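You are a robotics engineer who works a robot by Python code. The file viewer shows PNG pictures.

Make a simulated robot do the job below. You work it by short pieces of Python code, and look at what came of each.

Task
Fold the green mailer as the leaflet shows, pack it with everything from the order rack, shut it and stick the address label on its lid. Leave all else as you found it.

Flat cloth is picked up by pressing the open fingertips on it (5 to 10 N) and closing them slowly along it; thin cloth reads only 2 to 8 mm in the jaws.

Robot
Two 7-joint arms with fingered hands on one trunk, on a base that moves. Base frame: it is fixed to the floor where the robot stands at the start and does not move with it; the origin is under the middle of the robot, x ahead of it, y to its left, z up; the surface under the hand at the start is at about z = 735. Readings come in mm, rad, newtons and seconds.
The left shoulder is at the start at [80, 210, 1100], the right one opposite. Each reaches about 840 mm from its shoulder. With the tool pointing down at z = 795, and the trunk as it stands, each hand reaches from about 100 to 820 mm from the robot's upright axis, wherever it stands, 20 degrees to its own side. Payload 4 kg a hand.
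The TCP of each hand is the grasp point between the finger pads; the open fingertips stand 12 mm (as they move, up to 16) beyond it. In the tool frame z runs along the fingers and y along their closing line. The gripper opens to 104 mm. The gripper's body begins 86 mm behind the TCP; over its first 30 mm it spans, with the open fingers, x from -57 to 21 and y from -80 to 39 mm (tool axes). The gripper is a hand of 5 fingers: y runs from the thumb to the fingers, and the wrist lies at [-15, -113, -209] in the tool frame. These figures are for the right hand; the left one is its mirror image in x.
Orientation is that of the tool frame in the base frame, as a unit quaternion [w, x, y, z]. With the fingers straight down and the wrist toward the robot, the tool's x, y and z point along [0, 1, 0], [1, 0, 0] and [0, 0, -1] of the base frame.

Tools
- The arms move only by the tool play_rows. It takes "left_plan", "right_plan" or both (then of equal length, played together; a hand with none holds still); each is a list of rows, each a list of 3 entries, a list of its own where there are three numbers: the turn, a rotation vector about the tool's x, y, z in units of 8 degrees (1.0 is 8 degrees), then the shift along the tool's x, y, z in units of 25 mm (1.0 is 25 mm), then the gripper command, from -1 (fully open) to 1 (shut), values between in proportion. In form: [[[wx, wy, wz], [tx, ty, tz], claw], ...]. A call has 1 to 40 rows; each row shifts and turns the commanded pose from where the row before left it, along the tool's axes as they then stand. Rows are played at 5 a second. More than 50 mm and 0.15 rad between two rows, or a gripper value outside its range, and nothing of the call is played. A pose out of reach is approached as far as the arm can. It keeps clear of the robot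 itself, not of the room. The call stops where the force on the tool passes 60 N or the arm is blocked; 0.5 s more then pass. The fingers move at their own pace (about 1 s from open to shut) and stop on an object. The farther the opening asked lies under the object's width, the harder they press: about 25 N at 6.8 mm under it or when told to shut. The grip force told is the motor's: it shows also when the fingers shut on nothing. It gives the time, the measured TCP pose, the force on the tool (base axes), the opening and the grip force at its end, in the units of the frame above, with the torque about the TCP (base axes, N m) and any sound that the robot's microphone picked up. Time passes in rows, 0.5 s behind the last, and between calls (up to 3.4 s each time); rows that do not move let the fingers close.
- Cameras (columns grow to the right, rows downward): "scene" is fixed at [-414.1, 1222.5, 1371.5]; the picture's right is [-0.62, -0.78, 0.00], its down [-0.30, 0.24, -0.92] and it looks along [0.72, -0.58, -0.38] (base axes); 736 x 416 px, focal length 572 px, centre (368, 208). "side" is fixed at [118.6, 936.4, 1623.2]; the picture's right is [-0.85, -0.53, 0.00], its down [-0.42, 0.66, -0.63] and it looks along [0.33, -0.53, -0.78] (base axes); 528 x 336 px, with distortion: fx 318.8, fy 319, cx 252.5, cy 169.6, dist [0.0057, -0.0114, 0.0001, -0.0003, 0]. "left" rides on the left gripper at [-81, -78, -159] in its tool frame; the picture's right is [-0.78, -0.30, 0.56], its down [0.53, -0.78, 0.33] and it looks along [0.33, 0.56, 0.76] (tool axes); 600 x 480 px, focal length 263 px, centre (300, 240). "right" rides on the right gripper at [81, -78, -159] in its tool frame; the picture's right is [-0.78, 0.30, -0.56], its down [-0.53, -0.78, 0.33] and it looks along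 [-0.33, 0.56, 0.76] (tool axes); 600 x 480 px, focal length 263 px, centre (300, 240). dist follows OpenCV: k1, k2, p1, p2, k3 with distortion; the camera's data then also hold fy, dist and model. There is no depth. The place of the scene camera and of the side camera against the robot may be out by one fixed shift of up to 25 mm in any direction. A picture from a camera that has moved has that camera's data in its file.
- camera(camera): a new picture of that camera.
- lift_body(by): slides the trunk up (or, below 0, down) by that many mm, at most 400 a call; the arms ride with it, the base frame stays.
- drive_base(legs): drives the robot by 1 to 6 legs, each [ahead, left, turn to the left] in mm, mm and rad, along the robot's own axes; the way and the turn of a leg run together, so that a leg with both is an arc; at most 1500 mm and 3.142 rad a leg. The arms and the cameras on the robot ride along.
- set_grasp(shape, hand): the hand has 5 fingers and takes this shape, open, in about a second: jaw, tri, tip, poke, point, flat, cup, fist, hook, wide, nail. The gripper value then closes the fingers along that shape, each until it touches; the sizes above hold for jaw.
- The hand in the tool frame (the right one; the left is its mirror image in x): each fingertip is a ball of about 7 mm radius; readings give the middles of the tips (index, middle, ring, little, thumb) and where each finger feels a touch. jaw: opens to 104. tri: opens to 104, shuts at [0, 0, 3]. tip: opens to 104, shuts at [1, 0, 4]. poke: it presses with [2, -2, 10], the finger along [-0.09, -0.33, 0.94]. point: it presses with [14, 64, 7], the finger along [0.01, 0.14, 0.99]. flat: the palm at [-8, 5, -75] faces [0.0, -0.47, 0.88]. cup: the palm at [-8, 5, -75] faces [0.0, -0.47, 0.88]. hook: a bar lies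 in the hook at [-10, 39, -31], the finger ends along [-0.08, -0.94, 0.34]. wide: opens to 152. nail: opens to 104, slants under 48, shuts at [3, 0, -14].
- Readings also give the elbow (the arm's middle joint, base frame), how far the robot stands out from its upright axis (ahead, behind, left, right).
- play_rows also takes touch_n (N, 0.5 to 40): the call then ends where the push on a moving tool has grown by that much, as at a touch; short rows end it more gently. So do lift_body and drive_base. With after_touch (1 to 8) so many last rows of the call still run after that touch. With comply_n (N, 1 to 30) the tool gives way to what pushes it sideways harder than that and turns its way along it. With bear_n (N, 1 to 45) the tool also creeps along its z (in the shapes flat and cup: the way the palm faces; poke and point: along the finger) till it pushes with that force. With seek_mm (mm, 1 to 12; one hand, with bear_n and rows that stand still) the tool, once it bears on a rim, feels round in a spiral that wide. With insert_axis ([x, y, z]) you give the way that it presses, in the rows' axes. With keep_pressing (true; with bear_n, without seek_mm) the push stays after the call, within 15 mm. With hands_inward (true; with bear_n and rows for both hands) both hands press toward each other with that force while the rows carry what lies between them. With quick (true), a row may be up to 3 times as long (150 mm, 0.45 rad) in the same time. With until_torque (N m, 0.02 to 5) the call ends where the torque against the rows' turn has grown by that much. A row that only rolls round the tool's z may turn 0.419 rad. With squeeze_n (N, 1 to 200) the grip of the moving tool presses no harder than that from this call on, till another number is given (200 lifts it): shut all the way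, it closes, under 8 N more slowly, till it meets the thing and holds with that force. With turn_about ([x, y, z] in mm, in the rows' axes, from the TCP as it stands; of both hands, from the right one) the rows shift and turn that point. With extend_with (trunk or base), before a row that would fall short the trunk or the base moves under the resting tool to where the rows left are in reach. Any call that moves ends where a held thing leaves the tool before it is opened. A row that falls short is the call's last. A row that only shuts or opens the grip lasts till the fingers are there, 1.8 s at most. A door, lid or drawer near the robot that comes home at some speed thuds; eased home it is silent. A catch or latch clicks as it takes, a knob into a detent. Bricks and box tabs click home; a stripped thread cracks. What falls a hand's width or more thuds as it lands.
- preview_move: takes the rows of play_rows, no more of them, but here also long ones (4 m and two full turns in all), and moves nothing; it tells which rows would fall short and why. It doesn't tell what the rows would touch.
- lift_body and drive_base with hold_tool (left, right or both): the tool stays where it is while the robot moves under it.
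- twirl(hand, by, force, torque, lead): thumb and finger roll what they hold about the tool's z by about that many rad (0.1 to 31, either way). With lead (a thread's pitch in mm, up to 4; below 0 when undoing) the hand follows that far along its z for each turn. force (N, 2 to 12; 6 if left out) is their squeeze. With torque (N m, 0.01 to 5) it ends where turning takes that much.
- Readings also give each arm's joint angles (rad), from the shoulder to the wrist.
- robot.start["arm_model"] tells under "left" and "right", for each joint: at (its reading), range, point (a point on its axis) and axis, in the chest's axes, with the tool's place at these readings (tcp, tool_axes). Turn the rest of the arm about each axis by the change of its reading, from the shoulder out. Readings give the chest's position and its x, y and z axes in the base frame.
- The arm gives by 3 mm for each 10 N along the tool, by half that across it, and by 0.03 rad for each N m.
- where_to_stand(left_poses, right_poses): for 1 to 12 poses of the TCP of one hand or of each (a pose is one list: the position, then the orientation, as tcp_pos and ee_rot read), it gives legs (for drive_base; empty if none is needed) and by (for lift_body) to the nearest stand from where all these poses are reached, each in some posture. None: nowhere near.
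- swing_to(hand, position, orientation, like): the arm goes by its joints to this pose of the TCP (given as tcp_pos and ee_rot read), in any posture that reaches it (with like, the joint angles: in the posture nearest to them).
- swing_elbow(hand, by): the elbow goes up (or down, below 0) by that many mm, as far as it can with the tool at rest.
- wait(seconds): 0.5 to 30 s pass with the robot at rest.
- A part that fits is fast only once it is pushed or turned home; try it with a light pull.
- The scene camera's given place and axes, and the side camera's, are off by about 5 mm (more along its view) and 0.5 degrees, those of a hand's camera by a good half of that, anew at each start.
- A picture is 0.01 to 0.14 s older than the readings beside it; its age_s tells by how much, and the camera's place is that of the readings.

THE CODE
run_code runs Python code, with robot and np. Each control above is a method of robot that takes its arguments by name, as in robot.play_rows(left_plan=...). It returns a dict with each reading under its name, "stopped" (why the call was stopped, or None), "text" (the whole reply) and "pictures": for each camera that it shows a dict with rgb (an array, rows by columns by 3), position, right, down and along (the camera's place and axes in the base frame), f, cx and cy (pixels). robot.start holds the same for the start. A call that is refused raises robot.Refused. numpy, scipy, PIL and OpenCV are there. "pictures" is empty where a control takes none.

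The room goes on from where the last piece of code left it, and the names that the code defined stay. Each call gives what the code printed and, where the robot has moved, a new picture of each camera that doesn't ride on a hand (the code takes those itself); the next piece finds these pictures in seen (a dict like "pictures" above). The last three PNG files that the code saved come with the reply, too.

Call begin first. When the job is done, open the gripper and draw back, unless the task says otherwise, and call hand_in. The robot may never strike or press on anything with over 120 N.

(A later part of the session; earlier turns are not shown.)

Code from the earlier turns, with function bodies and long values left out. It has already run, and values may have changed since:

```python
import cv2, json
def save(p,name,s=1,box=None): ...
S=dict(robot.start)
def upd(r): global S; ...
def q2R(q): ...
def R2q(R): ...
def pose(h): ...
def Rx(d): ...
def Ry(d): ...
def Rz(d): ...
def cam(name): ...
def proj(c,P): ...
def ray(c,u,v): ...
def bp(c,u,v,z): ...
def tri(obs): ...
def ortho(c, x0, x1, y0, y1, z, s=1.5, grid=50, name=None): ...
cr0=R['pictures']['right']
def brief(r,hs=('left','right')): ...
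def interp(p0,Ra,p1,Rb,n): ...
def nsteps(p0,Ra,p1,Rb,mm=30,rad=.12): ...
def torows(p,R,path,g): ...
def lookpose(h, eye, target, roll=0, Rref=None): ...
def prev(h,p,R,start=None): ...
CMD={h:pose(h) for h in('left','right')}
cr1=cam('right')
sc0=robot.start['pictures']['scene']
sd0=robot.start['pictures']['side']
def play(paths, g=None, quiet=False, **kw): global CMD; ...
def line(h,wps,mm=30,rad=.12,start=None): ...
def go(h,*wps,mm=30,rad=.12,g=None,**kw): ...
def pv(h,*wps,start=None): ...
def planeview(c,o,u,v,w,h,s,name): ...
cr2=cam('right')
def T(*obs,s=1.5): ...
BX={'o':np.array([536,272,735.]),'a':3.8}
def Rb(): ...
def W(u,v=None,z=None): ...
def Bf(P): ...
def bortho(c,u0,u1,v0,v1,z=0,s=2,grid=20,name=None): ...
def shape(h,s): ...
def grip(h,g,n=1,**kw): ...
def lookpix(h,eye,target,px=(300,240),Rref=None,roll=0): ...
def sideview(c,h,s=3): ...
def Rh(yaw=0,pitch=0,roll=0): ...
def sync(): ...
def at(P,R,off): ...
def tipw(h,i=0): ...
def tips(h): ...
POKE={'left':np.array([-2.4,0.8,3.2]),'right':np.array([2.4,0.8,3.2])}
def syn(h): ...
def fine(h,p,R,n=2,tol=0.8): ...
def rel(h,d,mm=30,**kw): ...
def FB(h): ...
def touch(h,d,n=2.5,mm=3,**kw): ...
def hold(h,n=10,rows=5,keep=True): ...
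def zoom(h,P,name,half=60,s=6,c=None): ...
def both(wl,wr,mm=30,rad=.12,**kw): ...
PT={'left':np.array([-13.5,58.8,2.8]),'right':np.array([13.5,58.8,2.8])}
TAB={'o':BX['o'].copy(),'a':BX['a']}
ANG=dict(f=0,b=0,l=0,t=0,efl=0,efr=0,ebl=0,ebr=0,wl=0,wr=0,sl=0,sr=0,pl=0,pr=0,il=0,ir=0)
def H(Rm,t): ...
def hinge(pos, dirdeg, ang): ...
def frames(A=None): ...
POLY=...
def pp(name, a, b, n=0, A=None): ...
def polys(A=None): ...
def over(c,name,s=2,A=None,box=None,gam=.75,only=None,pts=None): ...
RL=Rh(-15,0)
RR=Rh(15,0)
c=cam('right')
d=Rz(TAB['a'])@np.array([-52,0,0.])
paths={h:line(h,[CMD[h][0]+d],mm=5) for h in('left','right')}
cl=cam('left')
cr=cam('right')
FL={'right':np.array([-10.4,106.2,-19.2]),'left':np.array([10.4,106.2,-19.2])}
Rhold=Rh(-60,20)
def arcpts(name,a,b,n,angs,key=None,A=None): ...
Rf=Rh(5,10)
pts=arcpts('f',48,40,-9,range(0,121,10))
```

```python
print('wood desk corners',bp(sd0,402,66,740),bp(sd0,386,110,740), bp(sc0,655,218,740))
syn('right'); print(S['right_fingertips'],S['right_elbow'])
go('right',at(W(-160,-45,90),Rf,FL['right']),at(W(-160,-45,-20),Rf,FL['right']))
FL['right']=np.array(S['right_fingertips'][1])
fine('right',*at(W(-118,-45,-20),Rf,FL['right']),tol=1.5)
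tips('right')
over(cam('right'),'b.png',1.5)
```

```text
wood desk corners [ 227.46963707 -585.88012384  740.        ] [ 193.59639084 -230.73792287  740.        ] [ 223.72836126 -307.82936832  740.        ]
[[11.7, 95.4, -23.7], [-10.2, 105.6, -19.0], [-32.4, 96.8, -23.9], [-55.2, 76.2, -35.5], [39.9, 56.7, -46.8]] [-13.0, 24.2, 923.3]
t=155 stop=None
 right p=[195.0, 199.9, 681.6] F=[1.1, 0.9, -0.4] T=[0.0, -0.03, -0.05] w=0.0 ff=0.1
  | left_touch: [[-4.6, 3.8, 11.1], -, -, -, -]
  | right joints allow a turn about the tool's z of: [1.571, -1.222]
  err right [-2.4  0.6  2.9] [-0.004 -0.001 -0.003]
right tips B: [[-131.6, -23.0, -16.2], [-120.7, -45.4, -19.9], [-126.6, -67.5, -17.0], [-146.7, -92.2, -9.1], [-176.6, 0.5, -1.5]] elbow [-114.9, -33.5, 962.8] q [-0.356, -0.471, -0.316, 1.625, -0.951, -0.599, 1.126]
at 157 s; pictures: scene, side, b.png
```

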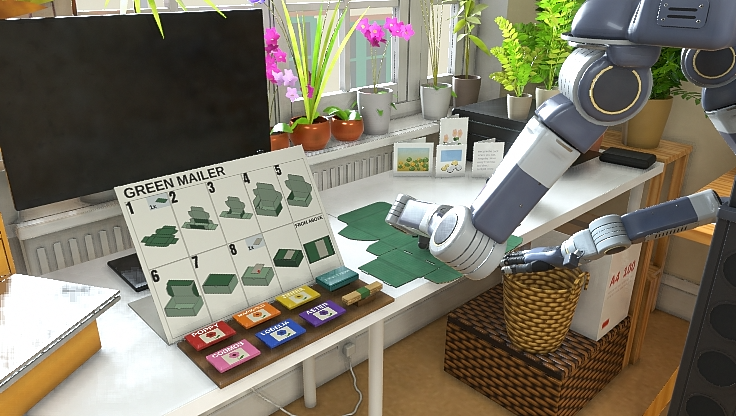

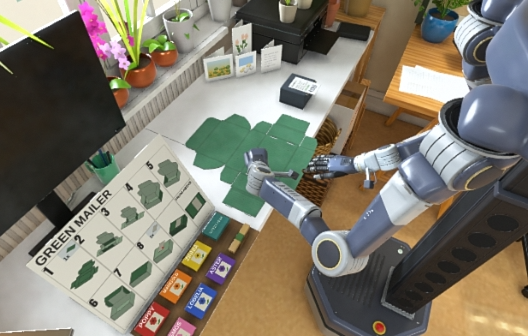

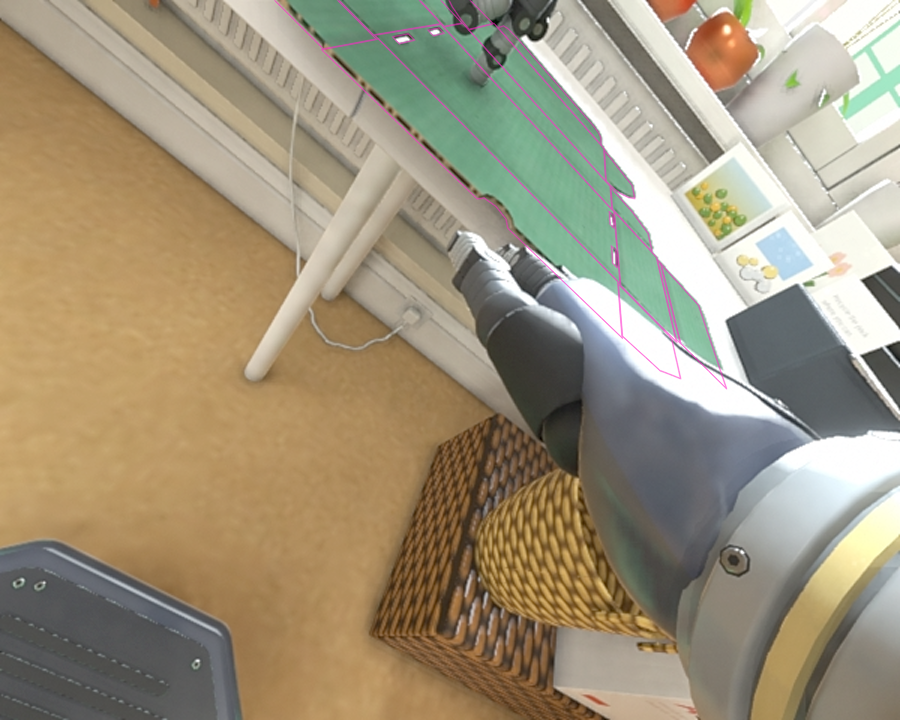

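```python
syn('right')
def arc(h,off,R,pts,mm=5,**kw):
    Rs=R if isinstance(R,list) else [R]*len(pts)
    return play({h:line(h,[at(W(q),Rm,off) for q,Rm in zip(pts,Rs)],mm=mm)},**kw)
arc('right',FL['right'],Rf,arcpts('f',48,45,-9,range(0,46,5)),mm=6)
tips('right'); print(FB('right'),FB('left'))
ANG['f']=45
over(cam('right'),'a.png',1.5); over(cam('left'),'b.png',1.5)
```

```text
t=160 stop=None
 right p=[249.8, 204.3, 724.0] F=[-1.8, -0.3, -3.9] T=[-0.01, 0.32, -0.03] w=96.1 ff=0.1
  | left_touch: [[-4.5, 4.9, 10.2], -, -, -, -]
  | right_touch: [-, [-10.4, 105.2, -36.8], -, -, -]
  | right joints allow a turn about the tool's z of: [1.571, -1.92]
  err right [-1.   0.8 -3.5] [-0.002  0.007  0.006]
right tips B: [[-120.1, -22.0, 28.6], [-106.9, -44.3, 28.5], [-112.2, -65.7, 30.8], [-135.1, -91.2, 35.7], [-165.0, 1.5, 43.6]] elbow [-110.5, -35.6, 960.4] q [-0.384, -0.469, -0.314, 1.794, -0.789, -0.733, 0.937]
[-1.8 -0.2 -3.9] [ 4.1 -2.5 14.1]
at 160 s; pictures: scene, side, a.png, b.png
```

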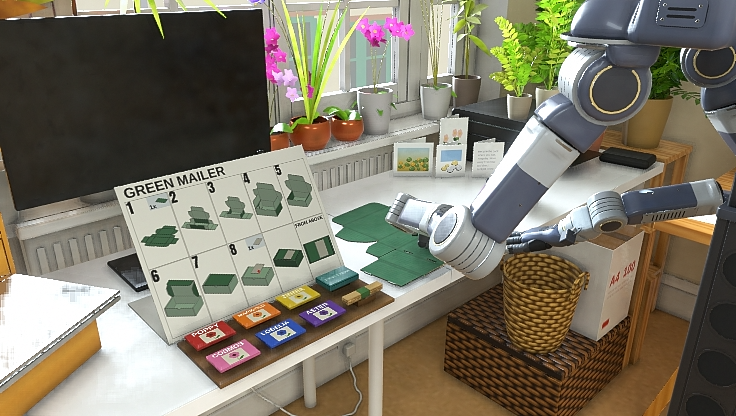

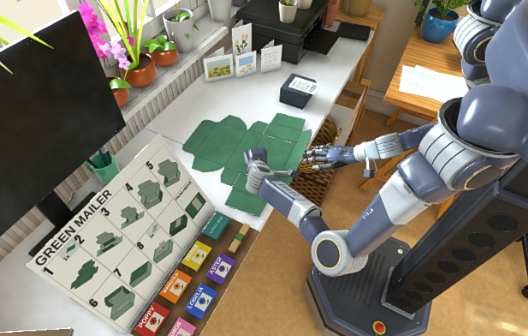

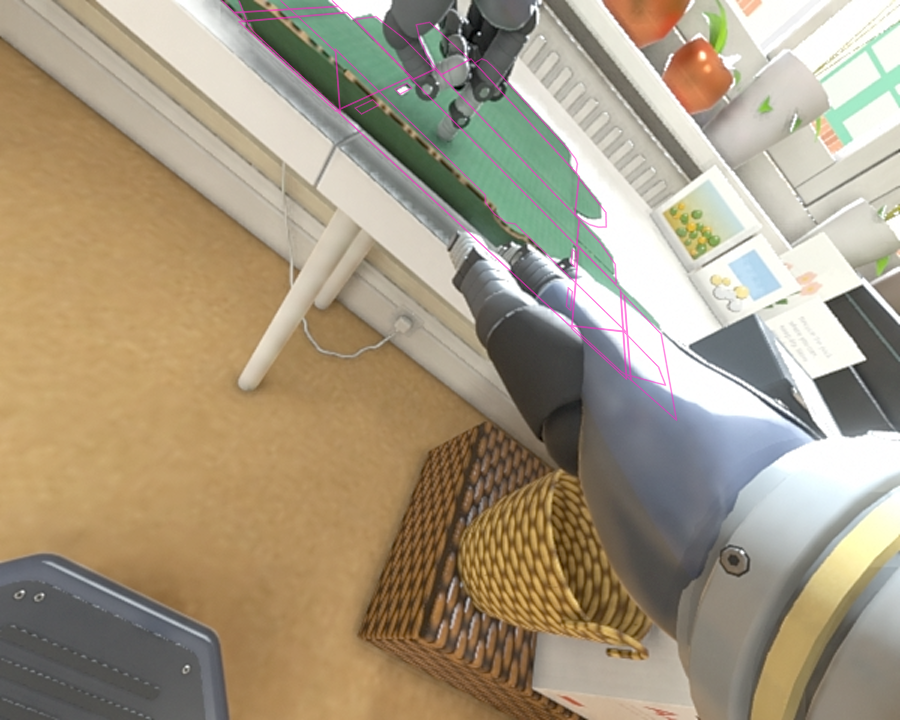

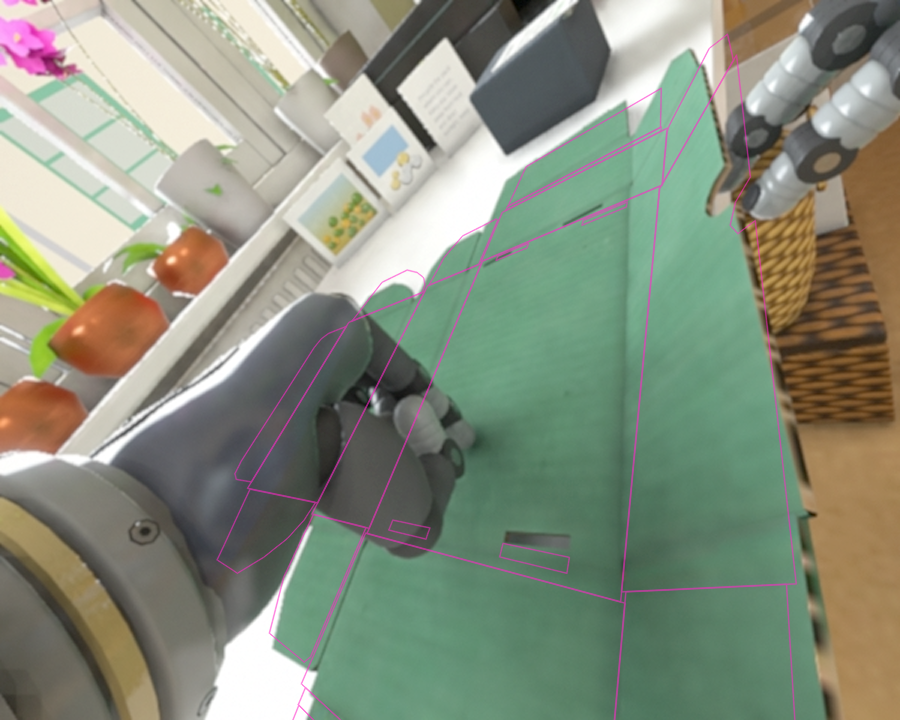

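```python
rel('right',[-40,0,-5],mm=8,quiet=True); print(FB('left'))
go('right',at(W(-60,-150,130),Rh(15,0),FL['right']),quiet=True)
cr=cam('right'); cl=cam('left'); over(cr,'a.png',2); over(cl,'b.png',1.5)
```

```text
[-1.5 -0.8 10.8]
at 164 s; pictures: scene, side, a.png, b.png
```

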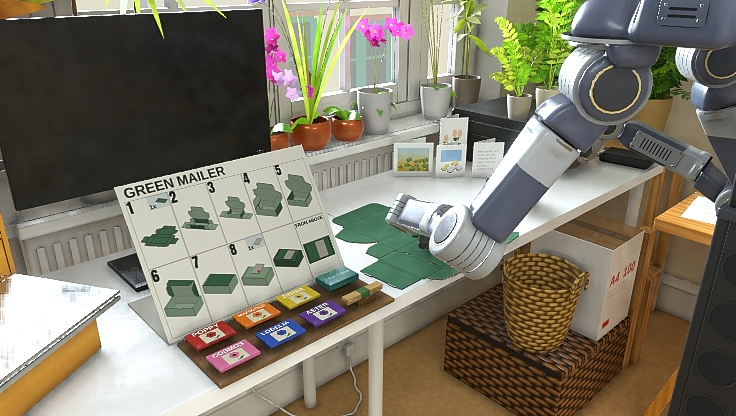

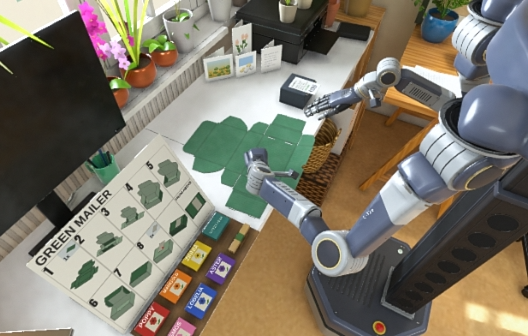

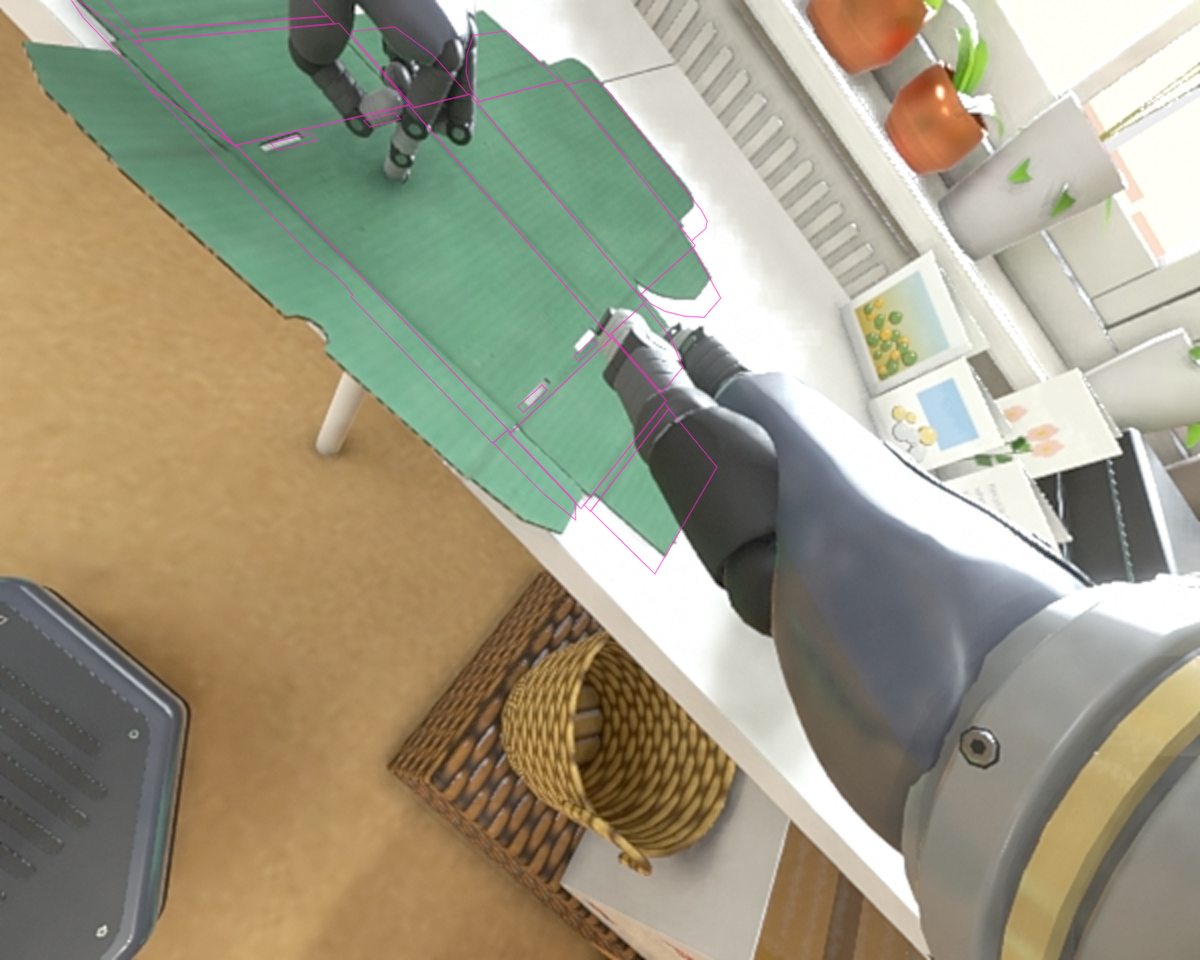

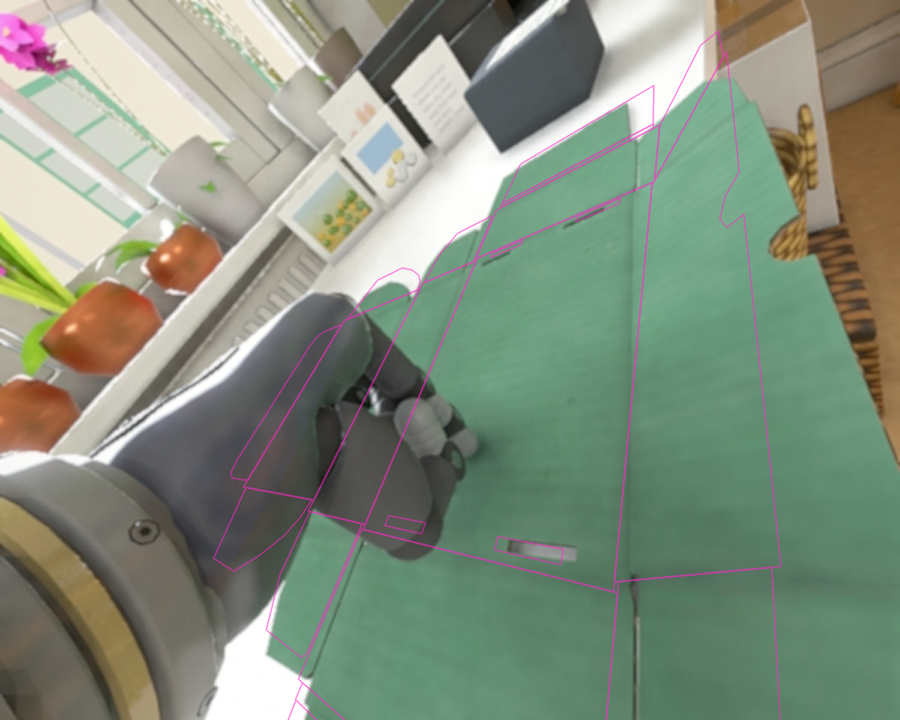

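```python
from scipy.optimize import least_squares
def fit(obs,keys=(),posefit=True,apply=True):
    # obs: (cam, scale, panel, a, b, u, v)
    o0=BX['o'].copy(); a0=BX['a']
    def res(x):
        A=dict(zip(keys,x[3:])); Rm=Rz(a0+x[2]); o=o0+Rz(a0)@[x[0],x[1],0]
        out=[]
        for c,s,pn,a,b,u,v in obs: out+=list(proj(c,o+Rm@pp(pn,a,b,0.5,A))-np.array([u,v])/s)
        out+=list(x[:3]*(0.02 if posefit else 100))
        return np.array(out)
    r=least_squares(res,np.r_[0,0,0,[ANG[k] for k in keys]].astype(float),loss='soft_l1'); x=r.x
    print('shift',x[:3].round(1),dict(zip(keys,x[3:].round(1).tolist())),'res',np.linalg.norm(r.fun[:-3].reshape(-1,2),axis=1).round(1))
    if apply:
        BX['o']=o0+Rz(a0)@[x[0],x[1],0]; BX['a']=a0+x[2]; ANG.update(dict(zip(keys,x[3:].tolist())))
    print('BX',BX['o'].round(1),round(BX['a'],1),'in table frame',((BX['o']-TAB['o'])@Rz(TAB['a'])).round(1))
fit([(cr,2,'efl',62,47,24,43),(cr,2,'f',65,105.3,443,461),(cr,2,'f',65,11,327,352),(cr,2,'f',65,-11,285,318),(cr,2,'efr',62,-47,562,532),(cr,2,'ir',63,-61,666,555),
 (cr,2,'base',-35,-101.5,536,392),(cr,2,'base',35,-101.5,584,342),(cr,2,'base',-35,101.5,281,142),(cr,2,'wl',55,-104,482,11),(cr,2,'wr',55,104,709,280),
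 (cl,1.5,'base',-35,101.5,542,550),(cl,1.5,'ir',63,-61,627,102),(cl,1.5,'f',65,-11,818,257)],['f'])
over(cr,'a.png',1.5)
```

```text
shift [1.3 4.5 4.1] {'f': 15.3} res [ 1.3 15.3  1.5  1.5  0.4  0.6  1.4  2.1  1.3  0.4  2.2  5.5  1.6  7.2]
BX [455.8 268.2 736. ] 8.7 in table frame [-81.8   1.5   0. ]
at 164 s; pictures: a.png
```

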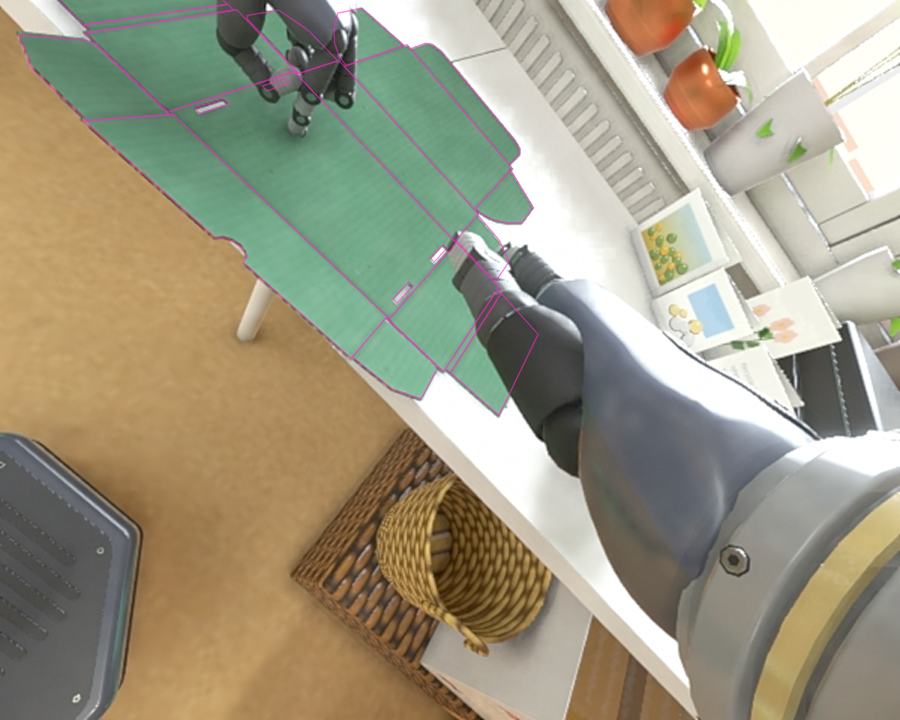

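```python
def place(h,P,R,off,n,up=50):
    syn(h); rel(h,[0,0,25],quiet=True)
    go(h,at(W(np.array(P)+[0,0,up]),R,off),at(W(np.array(P)+[0,0,20]),R,off),quiet=True)
    fine(h,*at(W(np.array(P)+[0,0,17]),R,off),n=1,tol=1.5)
    r=rel(h,[0,0,-18],mm=2,touch_n=2,quiet=None) if False else play({h:line(h,[CMD[h][0]+[0,0,-18]],mm=2)},touch_n=2,quiet=True)
    hold(h,n,6)
_brief=brief
def brief(r,hs=('left','right')):
    s='t=%.0f stop=%s'%(r.get('t',-1),(r.get('stopped') or '')[:70])
    for h in hs: s+=' | %s F=%s w=%s ff=%s'%(h,FB(h).tolist(),r[h+'_width'],r[h+'_finger_force'])
    print(s)
    known=('t:','left_','right_','trunk travel','robot x','stands out','chest ','left joints','right joints','stopped in row')
    for l in r['text'].split('\n'):
        if not l.startswith(known) or '_touch' in l: print('  |',l)
place('left',[5,22,0],Rh(-88,20),POKE['left'],18)
tips('left')
Rf=Rh(0,10)
syn('right')
go('right',at(W(-160,-60,90),Rf,FL['right']),at(W(-155,22,-5),Rf,FL['right']),quiet=True)
fine('right',*at(W(-120,22,-5),Rf,FL['right']),tol=1.5)
arc('right',FL['right'],Rf,arcpts('f',50,-22,-9,range(10,61,5)),mm=6); print(FB('left'))
arc('right',FL['right'],Rf,arcpts('f',50,-22,-9,range(65,101,5)),mm=6); print(FB('left'))
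ANG['f']=100
tips('right')
cr=cam('right'); cl=cam('left'); over(cr,'a.png',1.5); over(cl,'b.png',1.5)
```

```text
t=168 stop=stopped in row 6 (left hand): the force on the tool changed by as much | left F=[0.2, -0.0, 0.8] w=0.0 ff=0.0
  | left_touch: [[-4.8, 2.7, 11.0], -, -, -, -]
  err left [-0.8  0.3 11.5] [ 0.001 -0.006  0.001]
hold left [-4.1  1.7 17.9] [ 6.9 23.7  6.8] None
left tips B: [[6.9, 23.7, 6.8], [18.0, 43.5, 53.0], [32.7, 50.8, 59.8], [44.6, 54.6, 65.4], [1.5, 40.3, 47.5]] elbow [175.4, 565.7, 1002.2] q [0.412, 0.773, -1.222, 0.737, 1.911, -0.988, -1.677]
t=177 stop= | right F=[-1.5, -0.3, -3.8] w=0.0 ff=0.0
  | left_touch: [[-4.6, 6.1, 9.8], -, -, -, -]
  | right_touch: [-, [-8.2, 108.0, -23.8], -, -, -]
  err right [ 0.4 -0.4 -2.1] [ 0.     0.01  -0.001]
[-0.1  4.  17.6]
t=179 stop= | right F=[-3.8, -0.8, -1.3] w=0.0 ff=0.0
  | left_touch: [[-3.2, 7.0, 11.2], -, -, -, -]
  | right_touch: [-, [-7.3, 115.7, -20.7], -, -, -]
  err right [-0.8  0.2 -1.6] [ 0.002  0.003 -0.002]
[ 0.6  4.2 16.5]
right tips B: [[-76.2, 44.3, 56.6], [-64.6, 21.8, 52.8], [-75.7, -1.0, 53.6], [-99.4, -23.0, 61.1], [-120.4, 72.1, 69.1]] elbow [-40.0, -1.0, 929.1] q [-0.276, -0.202, -0.583, 1.698, -0.759, -0.981, 0.979]
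at 179 s; pictures: scene, side, a.png, b.png
```

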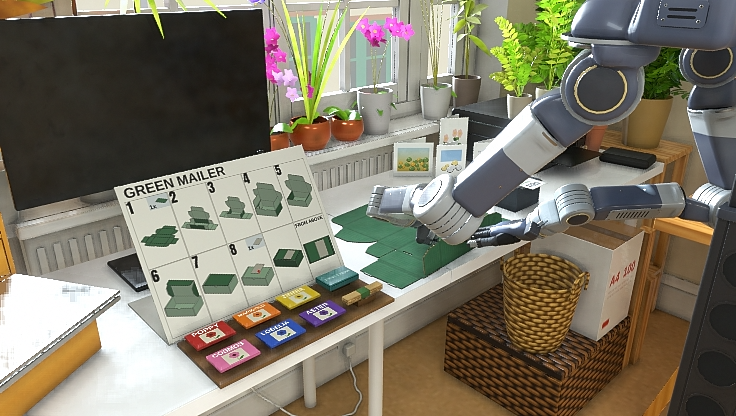

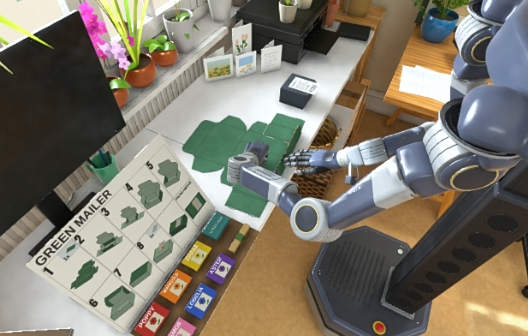

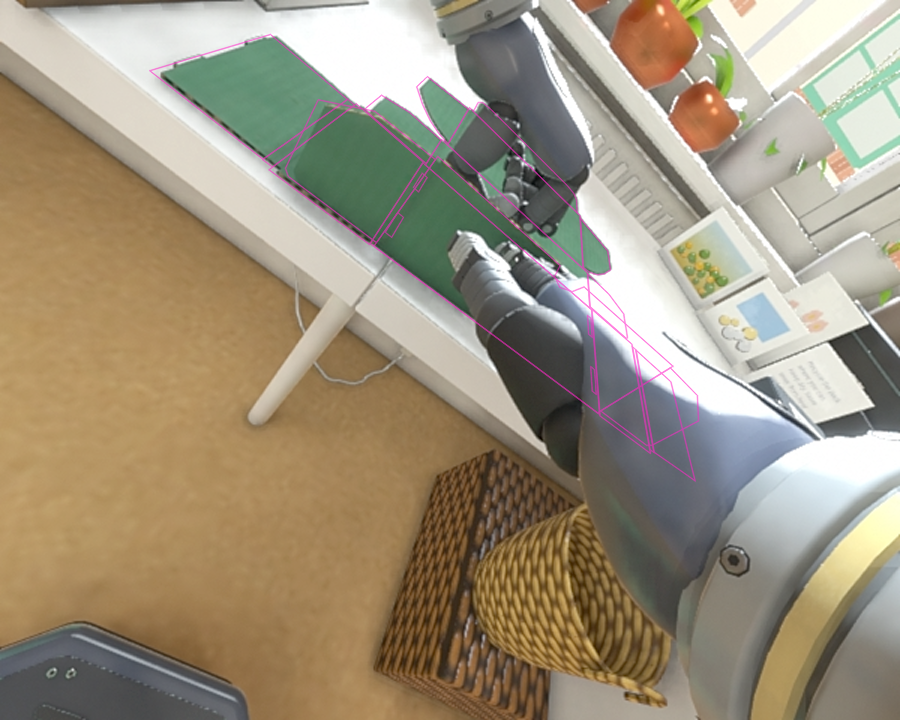

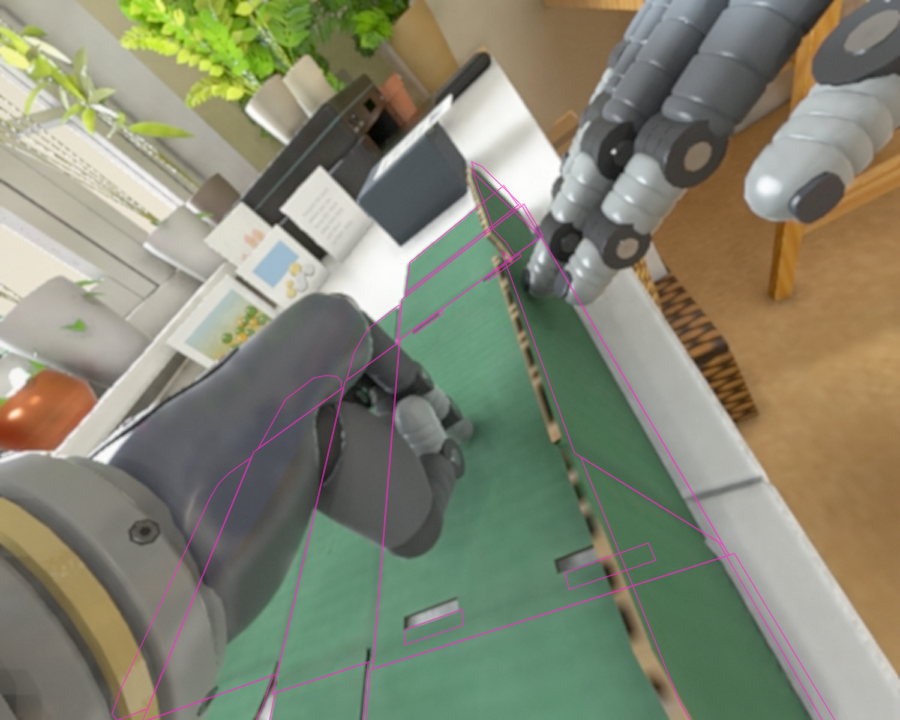

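```python
arc('right',FL['right'],Rf,arcpts('f',48,-22,-9,range(104,117,4)),mm=6); print(FB('left'))
ANG['f']=118
cl=cam('left'); over(cl,'a.png',1.5)
arc('right',FL['right'],Rf,arcpts('f',48,-22,-9,range(110,59,-10)),mm=8,quiet=True)
rel('right',[-25,0,0],quiet=True)
ANG['f']=92
cr=cam('right'); cl=cam('left'); over(cr,'b.png',1.5); over(cl,'c.png',1.5)
```

```text
t=180 stop= | right F=[-3.5, -0.3, 0.2] w=0.0 ff=0.1
  | left_touch: [[-3.6, 7.2, 10.7], -, -, -, -]
  | right_touch: [-, [-5.8, 114.3, -19.0], -, -, -]
  err right [-0.4  0.5  0.9] [ 0.003 -0.003  0.   ]
[-0.6  3.5 16.6]
at 184 s; pictures: scene, side, a.png, b.png, c.png
```

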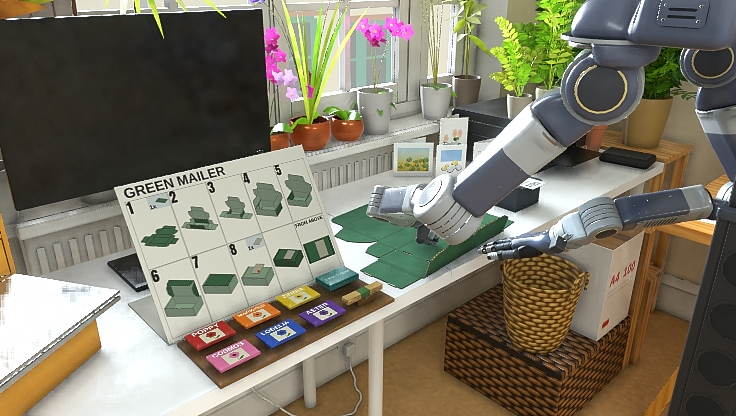

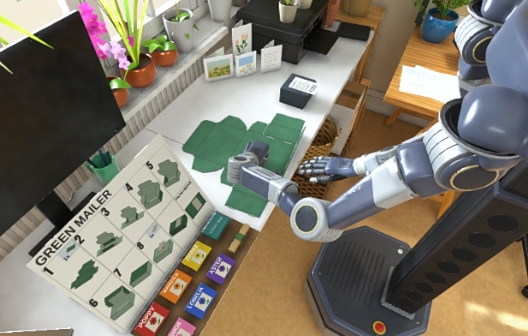

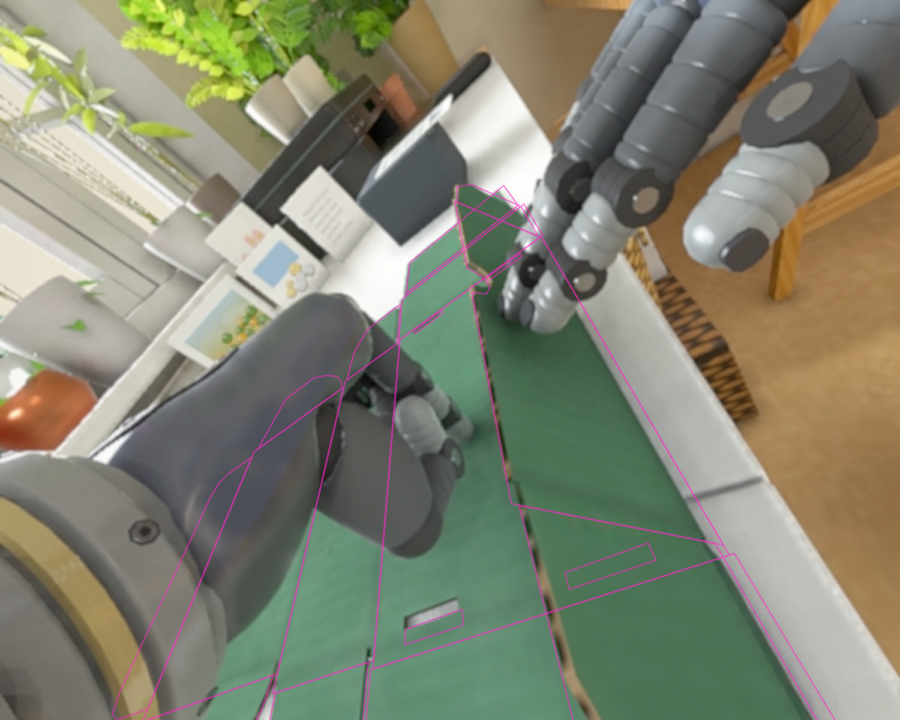

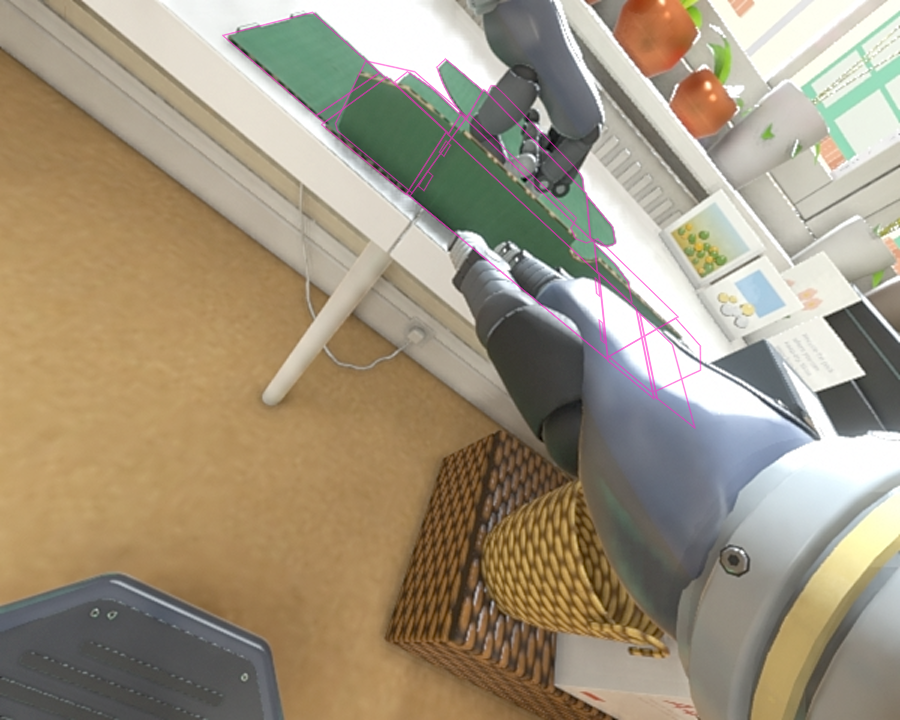

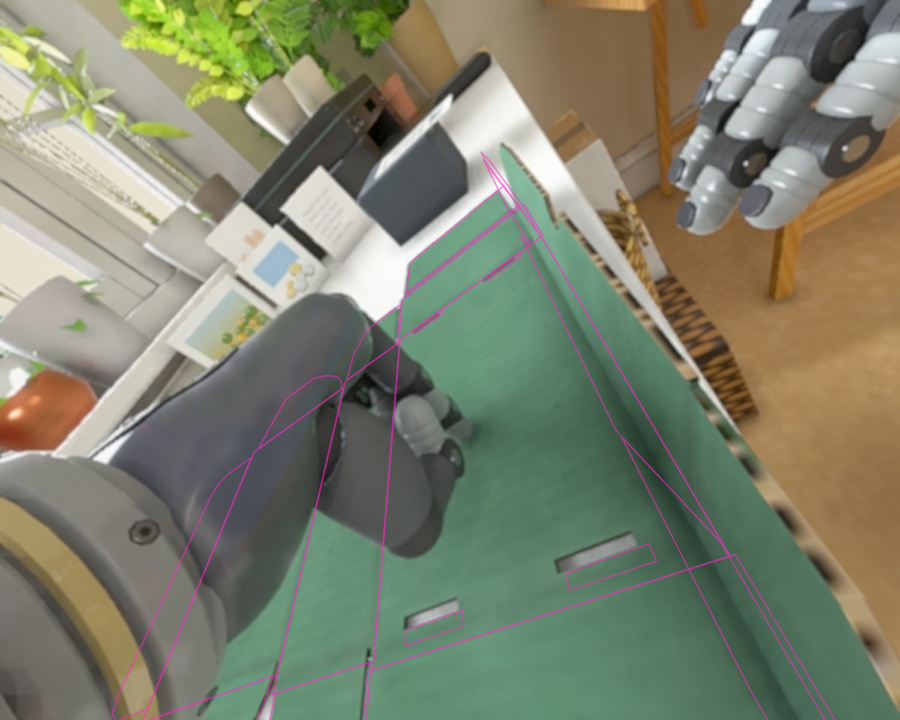

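```python
fit([(cl,1.5,'base',-35,101.5,597,553),(cl,1.5,'base',35,101.5,432,613),(cl,1.5,'f',65,-105.3,696,372),(cl,1.5,'efr',62,-47,502,144),
     (cr,1.5,'il',63,61,231,37),(cr,1.5,'il',63,-61,317,13),(cr,1.5,'efl',62,47,357,73),(cr,1.5,'efl',62,6,340,128),(cr,1.5,'f',65,-11,574,252)],['f'])
arc('right',FL['right'],Rf,arcpts('f',50,-22,-9,range(60,121,10))+arcpts('f',50,-22,-9,range(124,131,3)),mm=8); print(FB('left'))
ANG['f']=131
cl=cam('left'); over(cl,'a.png',1.5)
arc('right',FL['right'],Rf,arcpts('f',50,-22,-9,range(120,59,-10)),mm=8,quiet=True)
rel('right',[-25,0,0],quiet=True)
ANG['f']=90
cr=cam('right'); cl=cam('left'); over(cr,'b.png',1.5); over(cl,'c.png',1.5)
```

```text
shift [ 0.9 -4.9 -0.1] {'f': 75.6} res [ 2.1  0.7  1.8  3.2  2.7  2.9  5.3  1.6 10.6]
BX [457.4 263.4 736. ] 8.6 in table frame [-80.5  -3.3   0. ]
t=188 stop= | right F=[-4.1, 0.0, 1.9] w=0.0 ff=0.1
  | left_touch: [[-3.5, 6.1, 9.9], -, -, -, -]
  | right_touch: [-, [-10.4, 108.8, -13.6], -, -, -]
  err right [0.1 1.1 0.3] [ 0.004 -0.01   0.001]
[-0.6  3.4 16.8]
at 192 s; pictures: scene, side, a.png, b.png, c.png
```

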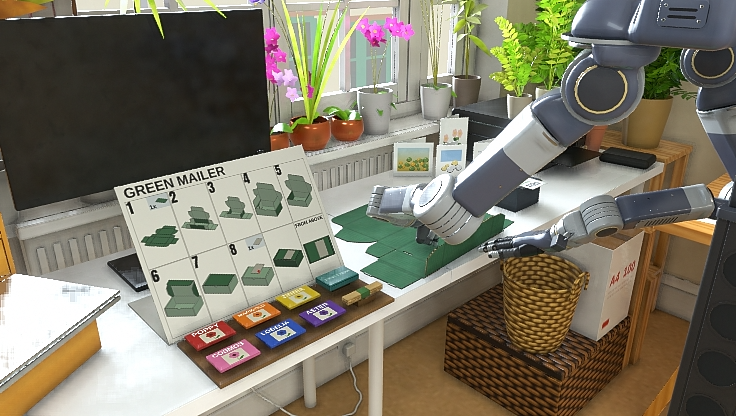

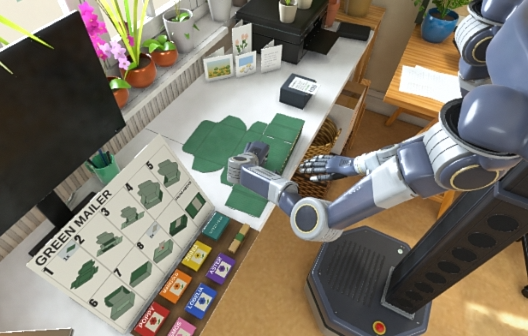

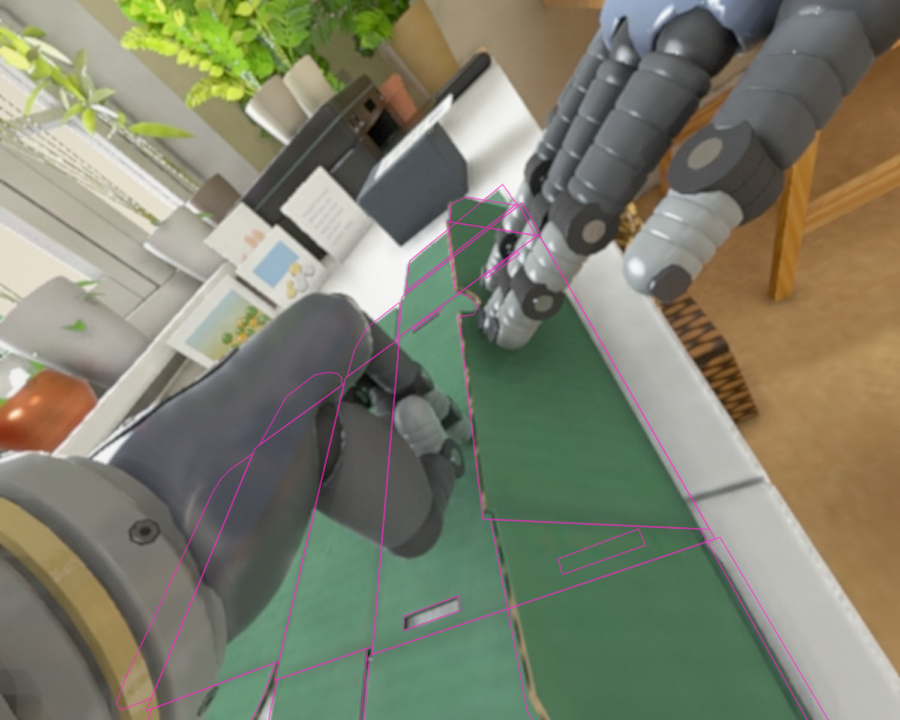

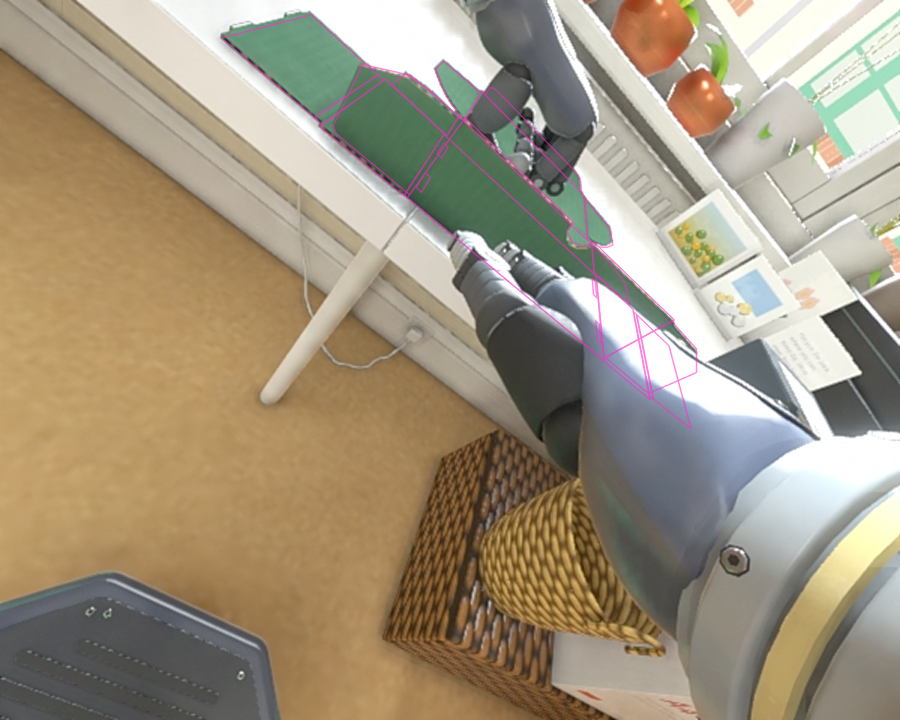

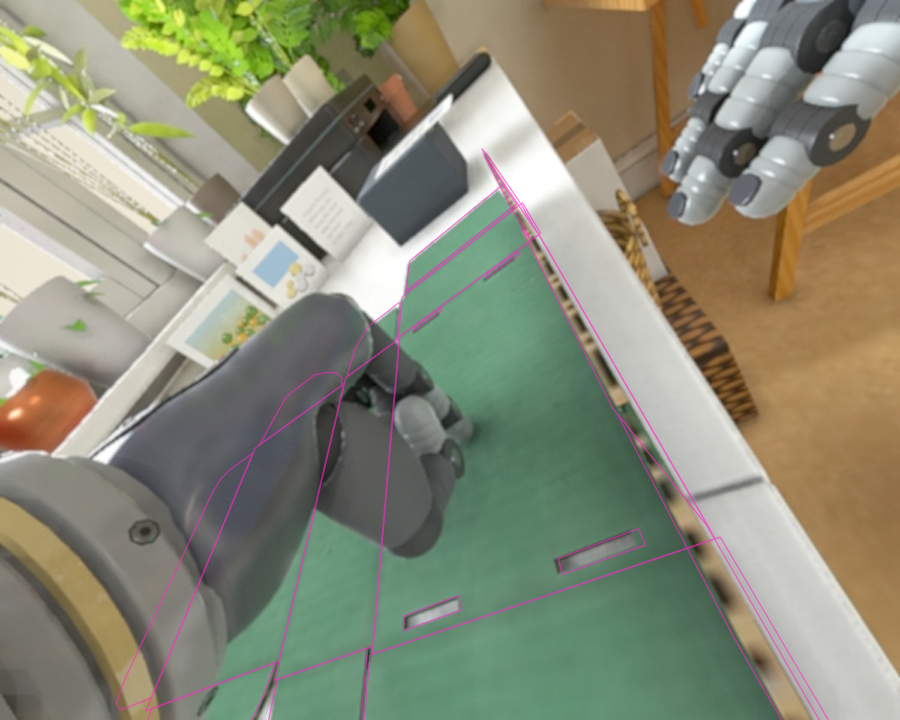

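```python
ANG['f']=89
def hand_model(shape,w=104):
    # right hand, spheres (x,y,z,r), labels
    C=[]
    def cap(lbl,pts,rs):
        for a,b,ra,rb in zip(pts[:-1],pts[1:],rs[:-1],rs[1:]):
            a=np.array(a,float);b=np.array(b,float); n=max(2,int(np.linalg.norm(b-a)/max(4,ra*.5))+1)
            for t in np.linspace(0,1,n): C.append((lbl,*(a+(b-a)*t),ra+(rb-ra)*t))
    MCP=[(8,31,-84),(-10,32,-84),(-28,27,-86),(-45,19,-90)]
    curl=[[(8,31,-38),(7,3,-36),(7,-4,-48)],[(-10,31,-34),(-10,2,-35),(-9,-4,-48)],[(-27,28,-40),(-26,0,-42),(-25,-7,-55)],[(-43,22,-50),(-40,-1,-50),(-36,-8,-62)]]
    F=[None]*4; k=w/104
    def lerp(a,b,t): return [tuple(np.array(p,float)*(1-t)+np.array(q,float)*t) for p,q in zip(a,b)]
    def jawf(k):
        ix=lerp([(7,20,-39),(6,10,-12),(6,7,4)],[(7,52,-41),(6,59,-14),(6,59,3)],k)
        ix=[tuple(np.array(p)+np.array([0,d*4*k*(1-k),0])) for p,d in zip(ix,(13,7,0))]
        return [ix,[(p[0]-17,p[1]+2*(i<2),p[2]+2*(i==0)+1) for i,p in enumerate(ix)],[(p[0]-34,p[1]-(i<2),p[2]-3) for i,p in enumerate(ix)],
                lerp([(-44,18,-52),(-43,13,-28),(-42,10,-12)],[(-44,42,-55),(-43,52,-35),(-43,57,-19)],k)]
    def jawt(k):
        t=lerp([(5,-28,-52),(2,-17,-18),(0,-8,3)],[(5,-43,-55),(2,-56,-21),(0,-60,2)],k)
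        return [tuple(np.array(p)+np.array([0,-d*4*k*(1-k),0])) for p,d in zip(t,(8,9,0))]
    if shape in('jaw','tri','tip') or (shape=='nail' and w>48):
        F=jawf(k); Th=jawt(k)
        if shape!='jaw': F[2:]=curl[2:]
        if shape in('tip','nail'): F[1]=curl[1]; F[0]=[(p[0]-3*(i>0),p[1],p[2]) for i,p in enumerate(F[0])]
    elif shape=='nail':
        k=w/46; F=[lerp([(6,42,-37),(4,23,-17),(3,5,-13)],[(5,60,-45),(2,47,-21),(1,30,-14)],k)]+curl[1:]; Th=lerp([(5,-40,-56),(3,-29,-23),(2,-7,-14)],[(5,-50,-58),(3,-54,-23),(2,-31,-14)],k)
    elif shape=='poke': F=[[(6,21,-37),(4,10,-12),(2.4,1,3)]]+curl[1:]; Th=[(8,-42,-55),(7,-22,-29),(6,-3.5,-40)]
    elif shape=='point': F=[[(11,48,-41),(13,57,-14),(13.5,61,1)]]+curl[1:]; Th=[(14,-17,-55),(16,10,-32),(18,31,-27)]
    elif shape=='flat':
        tp=[(12,94,-22),(-10.4,106,-19),(-32,97,-23),(-55,76,-35)]
        F=[[tuple(np.array(m)+(np.array(t)-np.array(m))*f+np.array([0,d,-d])) for f,d in((.5,2),(.8,1.5),(1,0))] for m,t in zip(MCP,tp)]; Th=[(30,5,-76),(37,37,-57),(41,56,-46)]
    elif shape=='wide':
        F=[[(7,72,-57),(6,84,-32),(6,82,-14)],[(-10,75,-56),(-11,86,-31),(-11,84,-13)],[(-27,71,-59),(-27,84,-35),(-27,84,-17)],[(-45,55,-68),(-45,70,-53),(-46,78,-38)]]; Th=[(5,-56,-66),(2,-76,-37),(0,-84,-15)]
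    for n,m,f in zip(('index','middle','ring','little'),MCP,F): cap(n,[m]+list(f),[11.5,9.5,8.7,7.5])
    cap('thumb',[(6,-28,-95)]+list(Th),[16,12,9.5,8])
    for x in(4,-16,-38): cap('palm',[(x,22,-92),(x*.6-6,-48,-128)],[16,22])
    cap('wrist',[(-15,-62,-140),(-15,-113,-209)],[38,44])
    cap('camera',[(20,-85,-165),(81,-82,-165)],[9,9]); C.append(('camera',84,-84,-168,22))
    return np.array([c[0] for c in C]),np.array([c[1:] for c in C],float)
def hand_world(h,p,R,shape=None,w=None):
    lb,M=hand_model(shape or S[h+'_shape'],S[h+'_width'] if w is None else w); P=M[:,:3]*([-1,1,1] if h=='left' else 1)
    return lb,p+P@R.T,M[:,3]
def poly_dist(Q,pl):
    pl=np.array(pl,float); a=pl; b=np.roll(pl,-1,0); d=b-a
    t=np.clip(((Q[:,None,:2]-a)*d).sum(-1)/(d*d).sum(-1),0,1); e=np.linalg.norm(Q[:,None,:2]-(a+t[...,None]*d),axis=-1).min(1)
    x,y=Q[:,0:1],Q[:,1:2]
    with np.errstate(all='ignore'): ins=(((a[:,1]>y)!=(b[:,1]>y))&(x<(b[:,0]-a[:,0])*(y-a[:,1])/(b[:,1]-a[:,1])+a[:,0])).sum(1)%2==1
    return np.hypot(np.where(ins,0,e),Q[:,2])
OBST={}
def TW(u,v,z): return TAB['o']+Rz(TAB['a'])@np.array([u,v,z],float)
def TF(P): return (np.array(P,float)-TAB['o'])@Rz(TAB['a'])
def clear(h,pr,A=None,shape=None,w=None,lim=8,skip=(),other=None):
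    lb,P,r=hand_world(h,*pr,shape,w); Pb=Bf(P); out=[]
    for k,Fm in frames(A).items():
        if k in skip: continue
        d=poly_dist((Pb-Fm[:3,3])@Fm[:3,:3],POLY[k])-r-1; i=d.argmin(); out.append((d[i],k,lb[i]))
    Pt=TF(P)
    for k,(lo,hi) in OBST.items():
        d=np.linalg.norm(np.maximum(0,np.maximum(np.array(lo)-Pt,Pt-np.array(hi))),axis=1)-r; i=d.argmin(); out.append((d[i],k,lb[i]))
    Q=np.c_[Pt[:,1],(Pt-[-15,0,0])@np.array([.49,0,.872]),(Pt-[-15,0,0])@np.array([-.872,0,.49])]
    d=poly_dist(Q,[[270,0],[700,0],[700,308],[270,308]])-r; i=d.argmin(); out.append((d[i],'LEAFLET',lb[i]))
    if other is not None:
        lb2,P2,r2=hand_world('left' if h=='right' else 'right',*other); D=np.linalg.norm(P[:,None]-P2[None],axis=-1)-r[:,None]-r2[None]; i,j=np.unravel_index(D.argmin(),D.shape); out.append((D[i,j]-10,'OTHER'+lb2[j],lb[i]))
    return ' '.join('%s/%s:%.0f'%(k,l,d) for d,k,l in sorted(out) if d<lim)
def drawhand(im,c,h,s,**kw):
    lb,P,r=hand_world(h,*pose(h),**kw); uv=proj(c,P)*s; z=(P-c['position'])@c['along']
    for (u,v),rr,zz in list(zip(uv,r,z))[::2]:
        if zz>30 and abs(u)<5000: cv2.circle(im,(int(u),int(v)),int(rr*c['f']*s/zz),(255,255,0),1)
    return im
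print('stand'); 
for o in [((cr0,245,396),(cr1,484,544)),((cr0,368,452),(cr1,558,577)),((cr0,321,580),(cr1,545,695)),((cr0,251,434),(cr1,490,574)),((cr0,339,470),(cr1,543,597)),((cr0,163,596),(cr2,519,647)),((cr0,276,622),(cr2,590,672))]: print(TF(T(*o)).round(1))
print('chest',bp(sc0,444,375,0),bp(sc0,535,415,0),'leg',bp(cr,269/1.5,402/1.5,0), 'chest',bp(cr,387/1.5,637/1.5,250))
im=over(cr,None,1.5); save(drawhand(im,cr,'left',1.5),'a.png')
c=seen['side']; im=over(c,None,3); drawhand(im,c,'left',3); drawhand(im,c,'right',3); save(im,'b.png',1,(450,250,1250,750))
```

```text
stand
[579.2 -33.1 815.9] [[-0.7, 0.9], [0.4, -0.8]]
[  21.4 -307.3   79.9]
[ 591.3 -148.9  806.1] [[-0.0, 0.1], [0.0, -0.0]]
[  25.8 -423.6   70.1]
[ 485.5 -156.9  807.6] [[0.5, -1.1], [-0.2, 1.1]]
[ -80.3 -424.6   71.6]
[557.5 -53.  811.3] [[-0.1, 0.2], [0.1, -0.1]]
[  -1.6 -325.7   75.3]
[ 564.6 -131.2  807.3] [[-0.1, 0.1], [0.1, -0.1]]
[ 3.000e-01 -4.042e+02  7.130e+01]
[444.3 -62.5 810.8] [[-0.2, 0.5], [0.0, -0.5]]
[-115.2 -327.7   74.8]
[ 450.7 -137.4  811.5] [[0.0, 0.1], [-0.0, -0.1]]
[-113.8 -402.9   75.5]
chest [744.74192533 -63.42787369   0.        ] [ 409.88256231 -153.25309074    0.        ] leg [578.03391543 366.48863743   0.        ] chest [254.94190918  -0.78229329 250.        ]
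at 192 s; pictures: a.png, b.png
```

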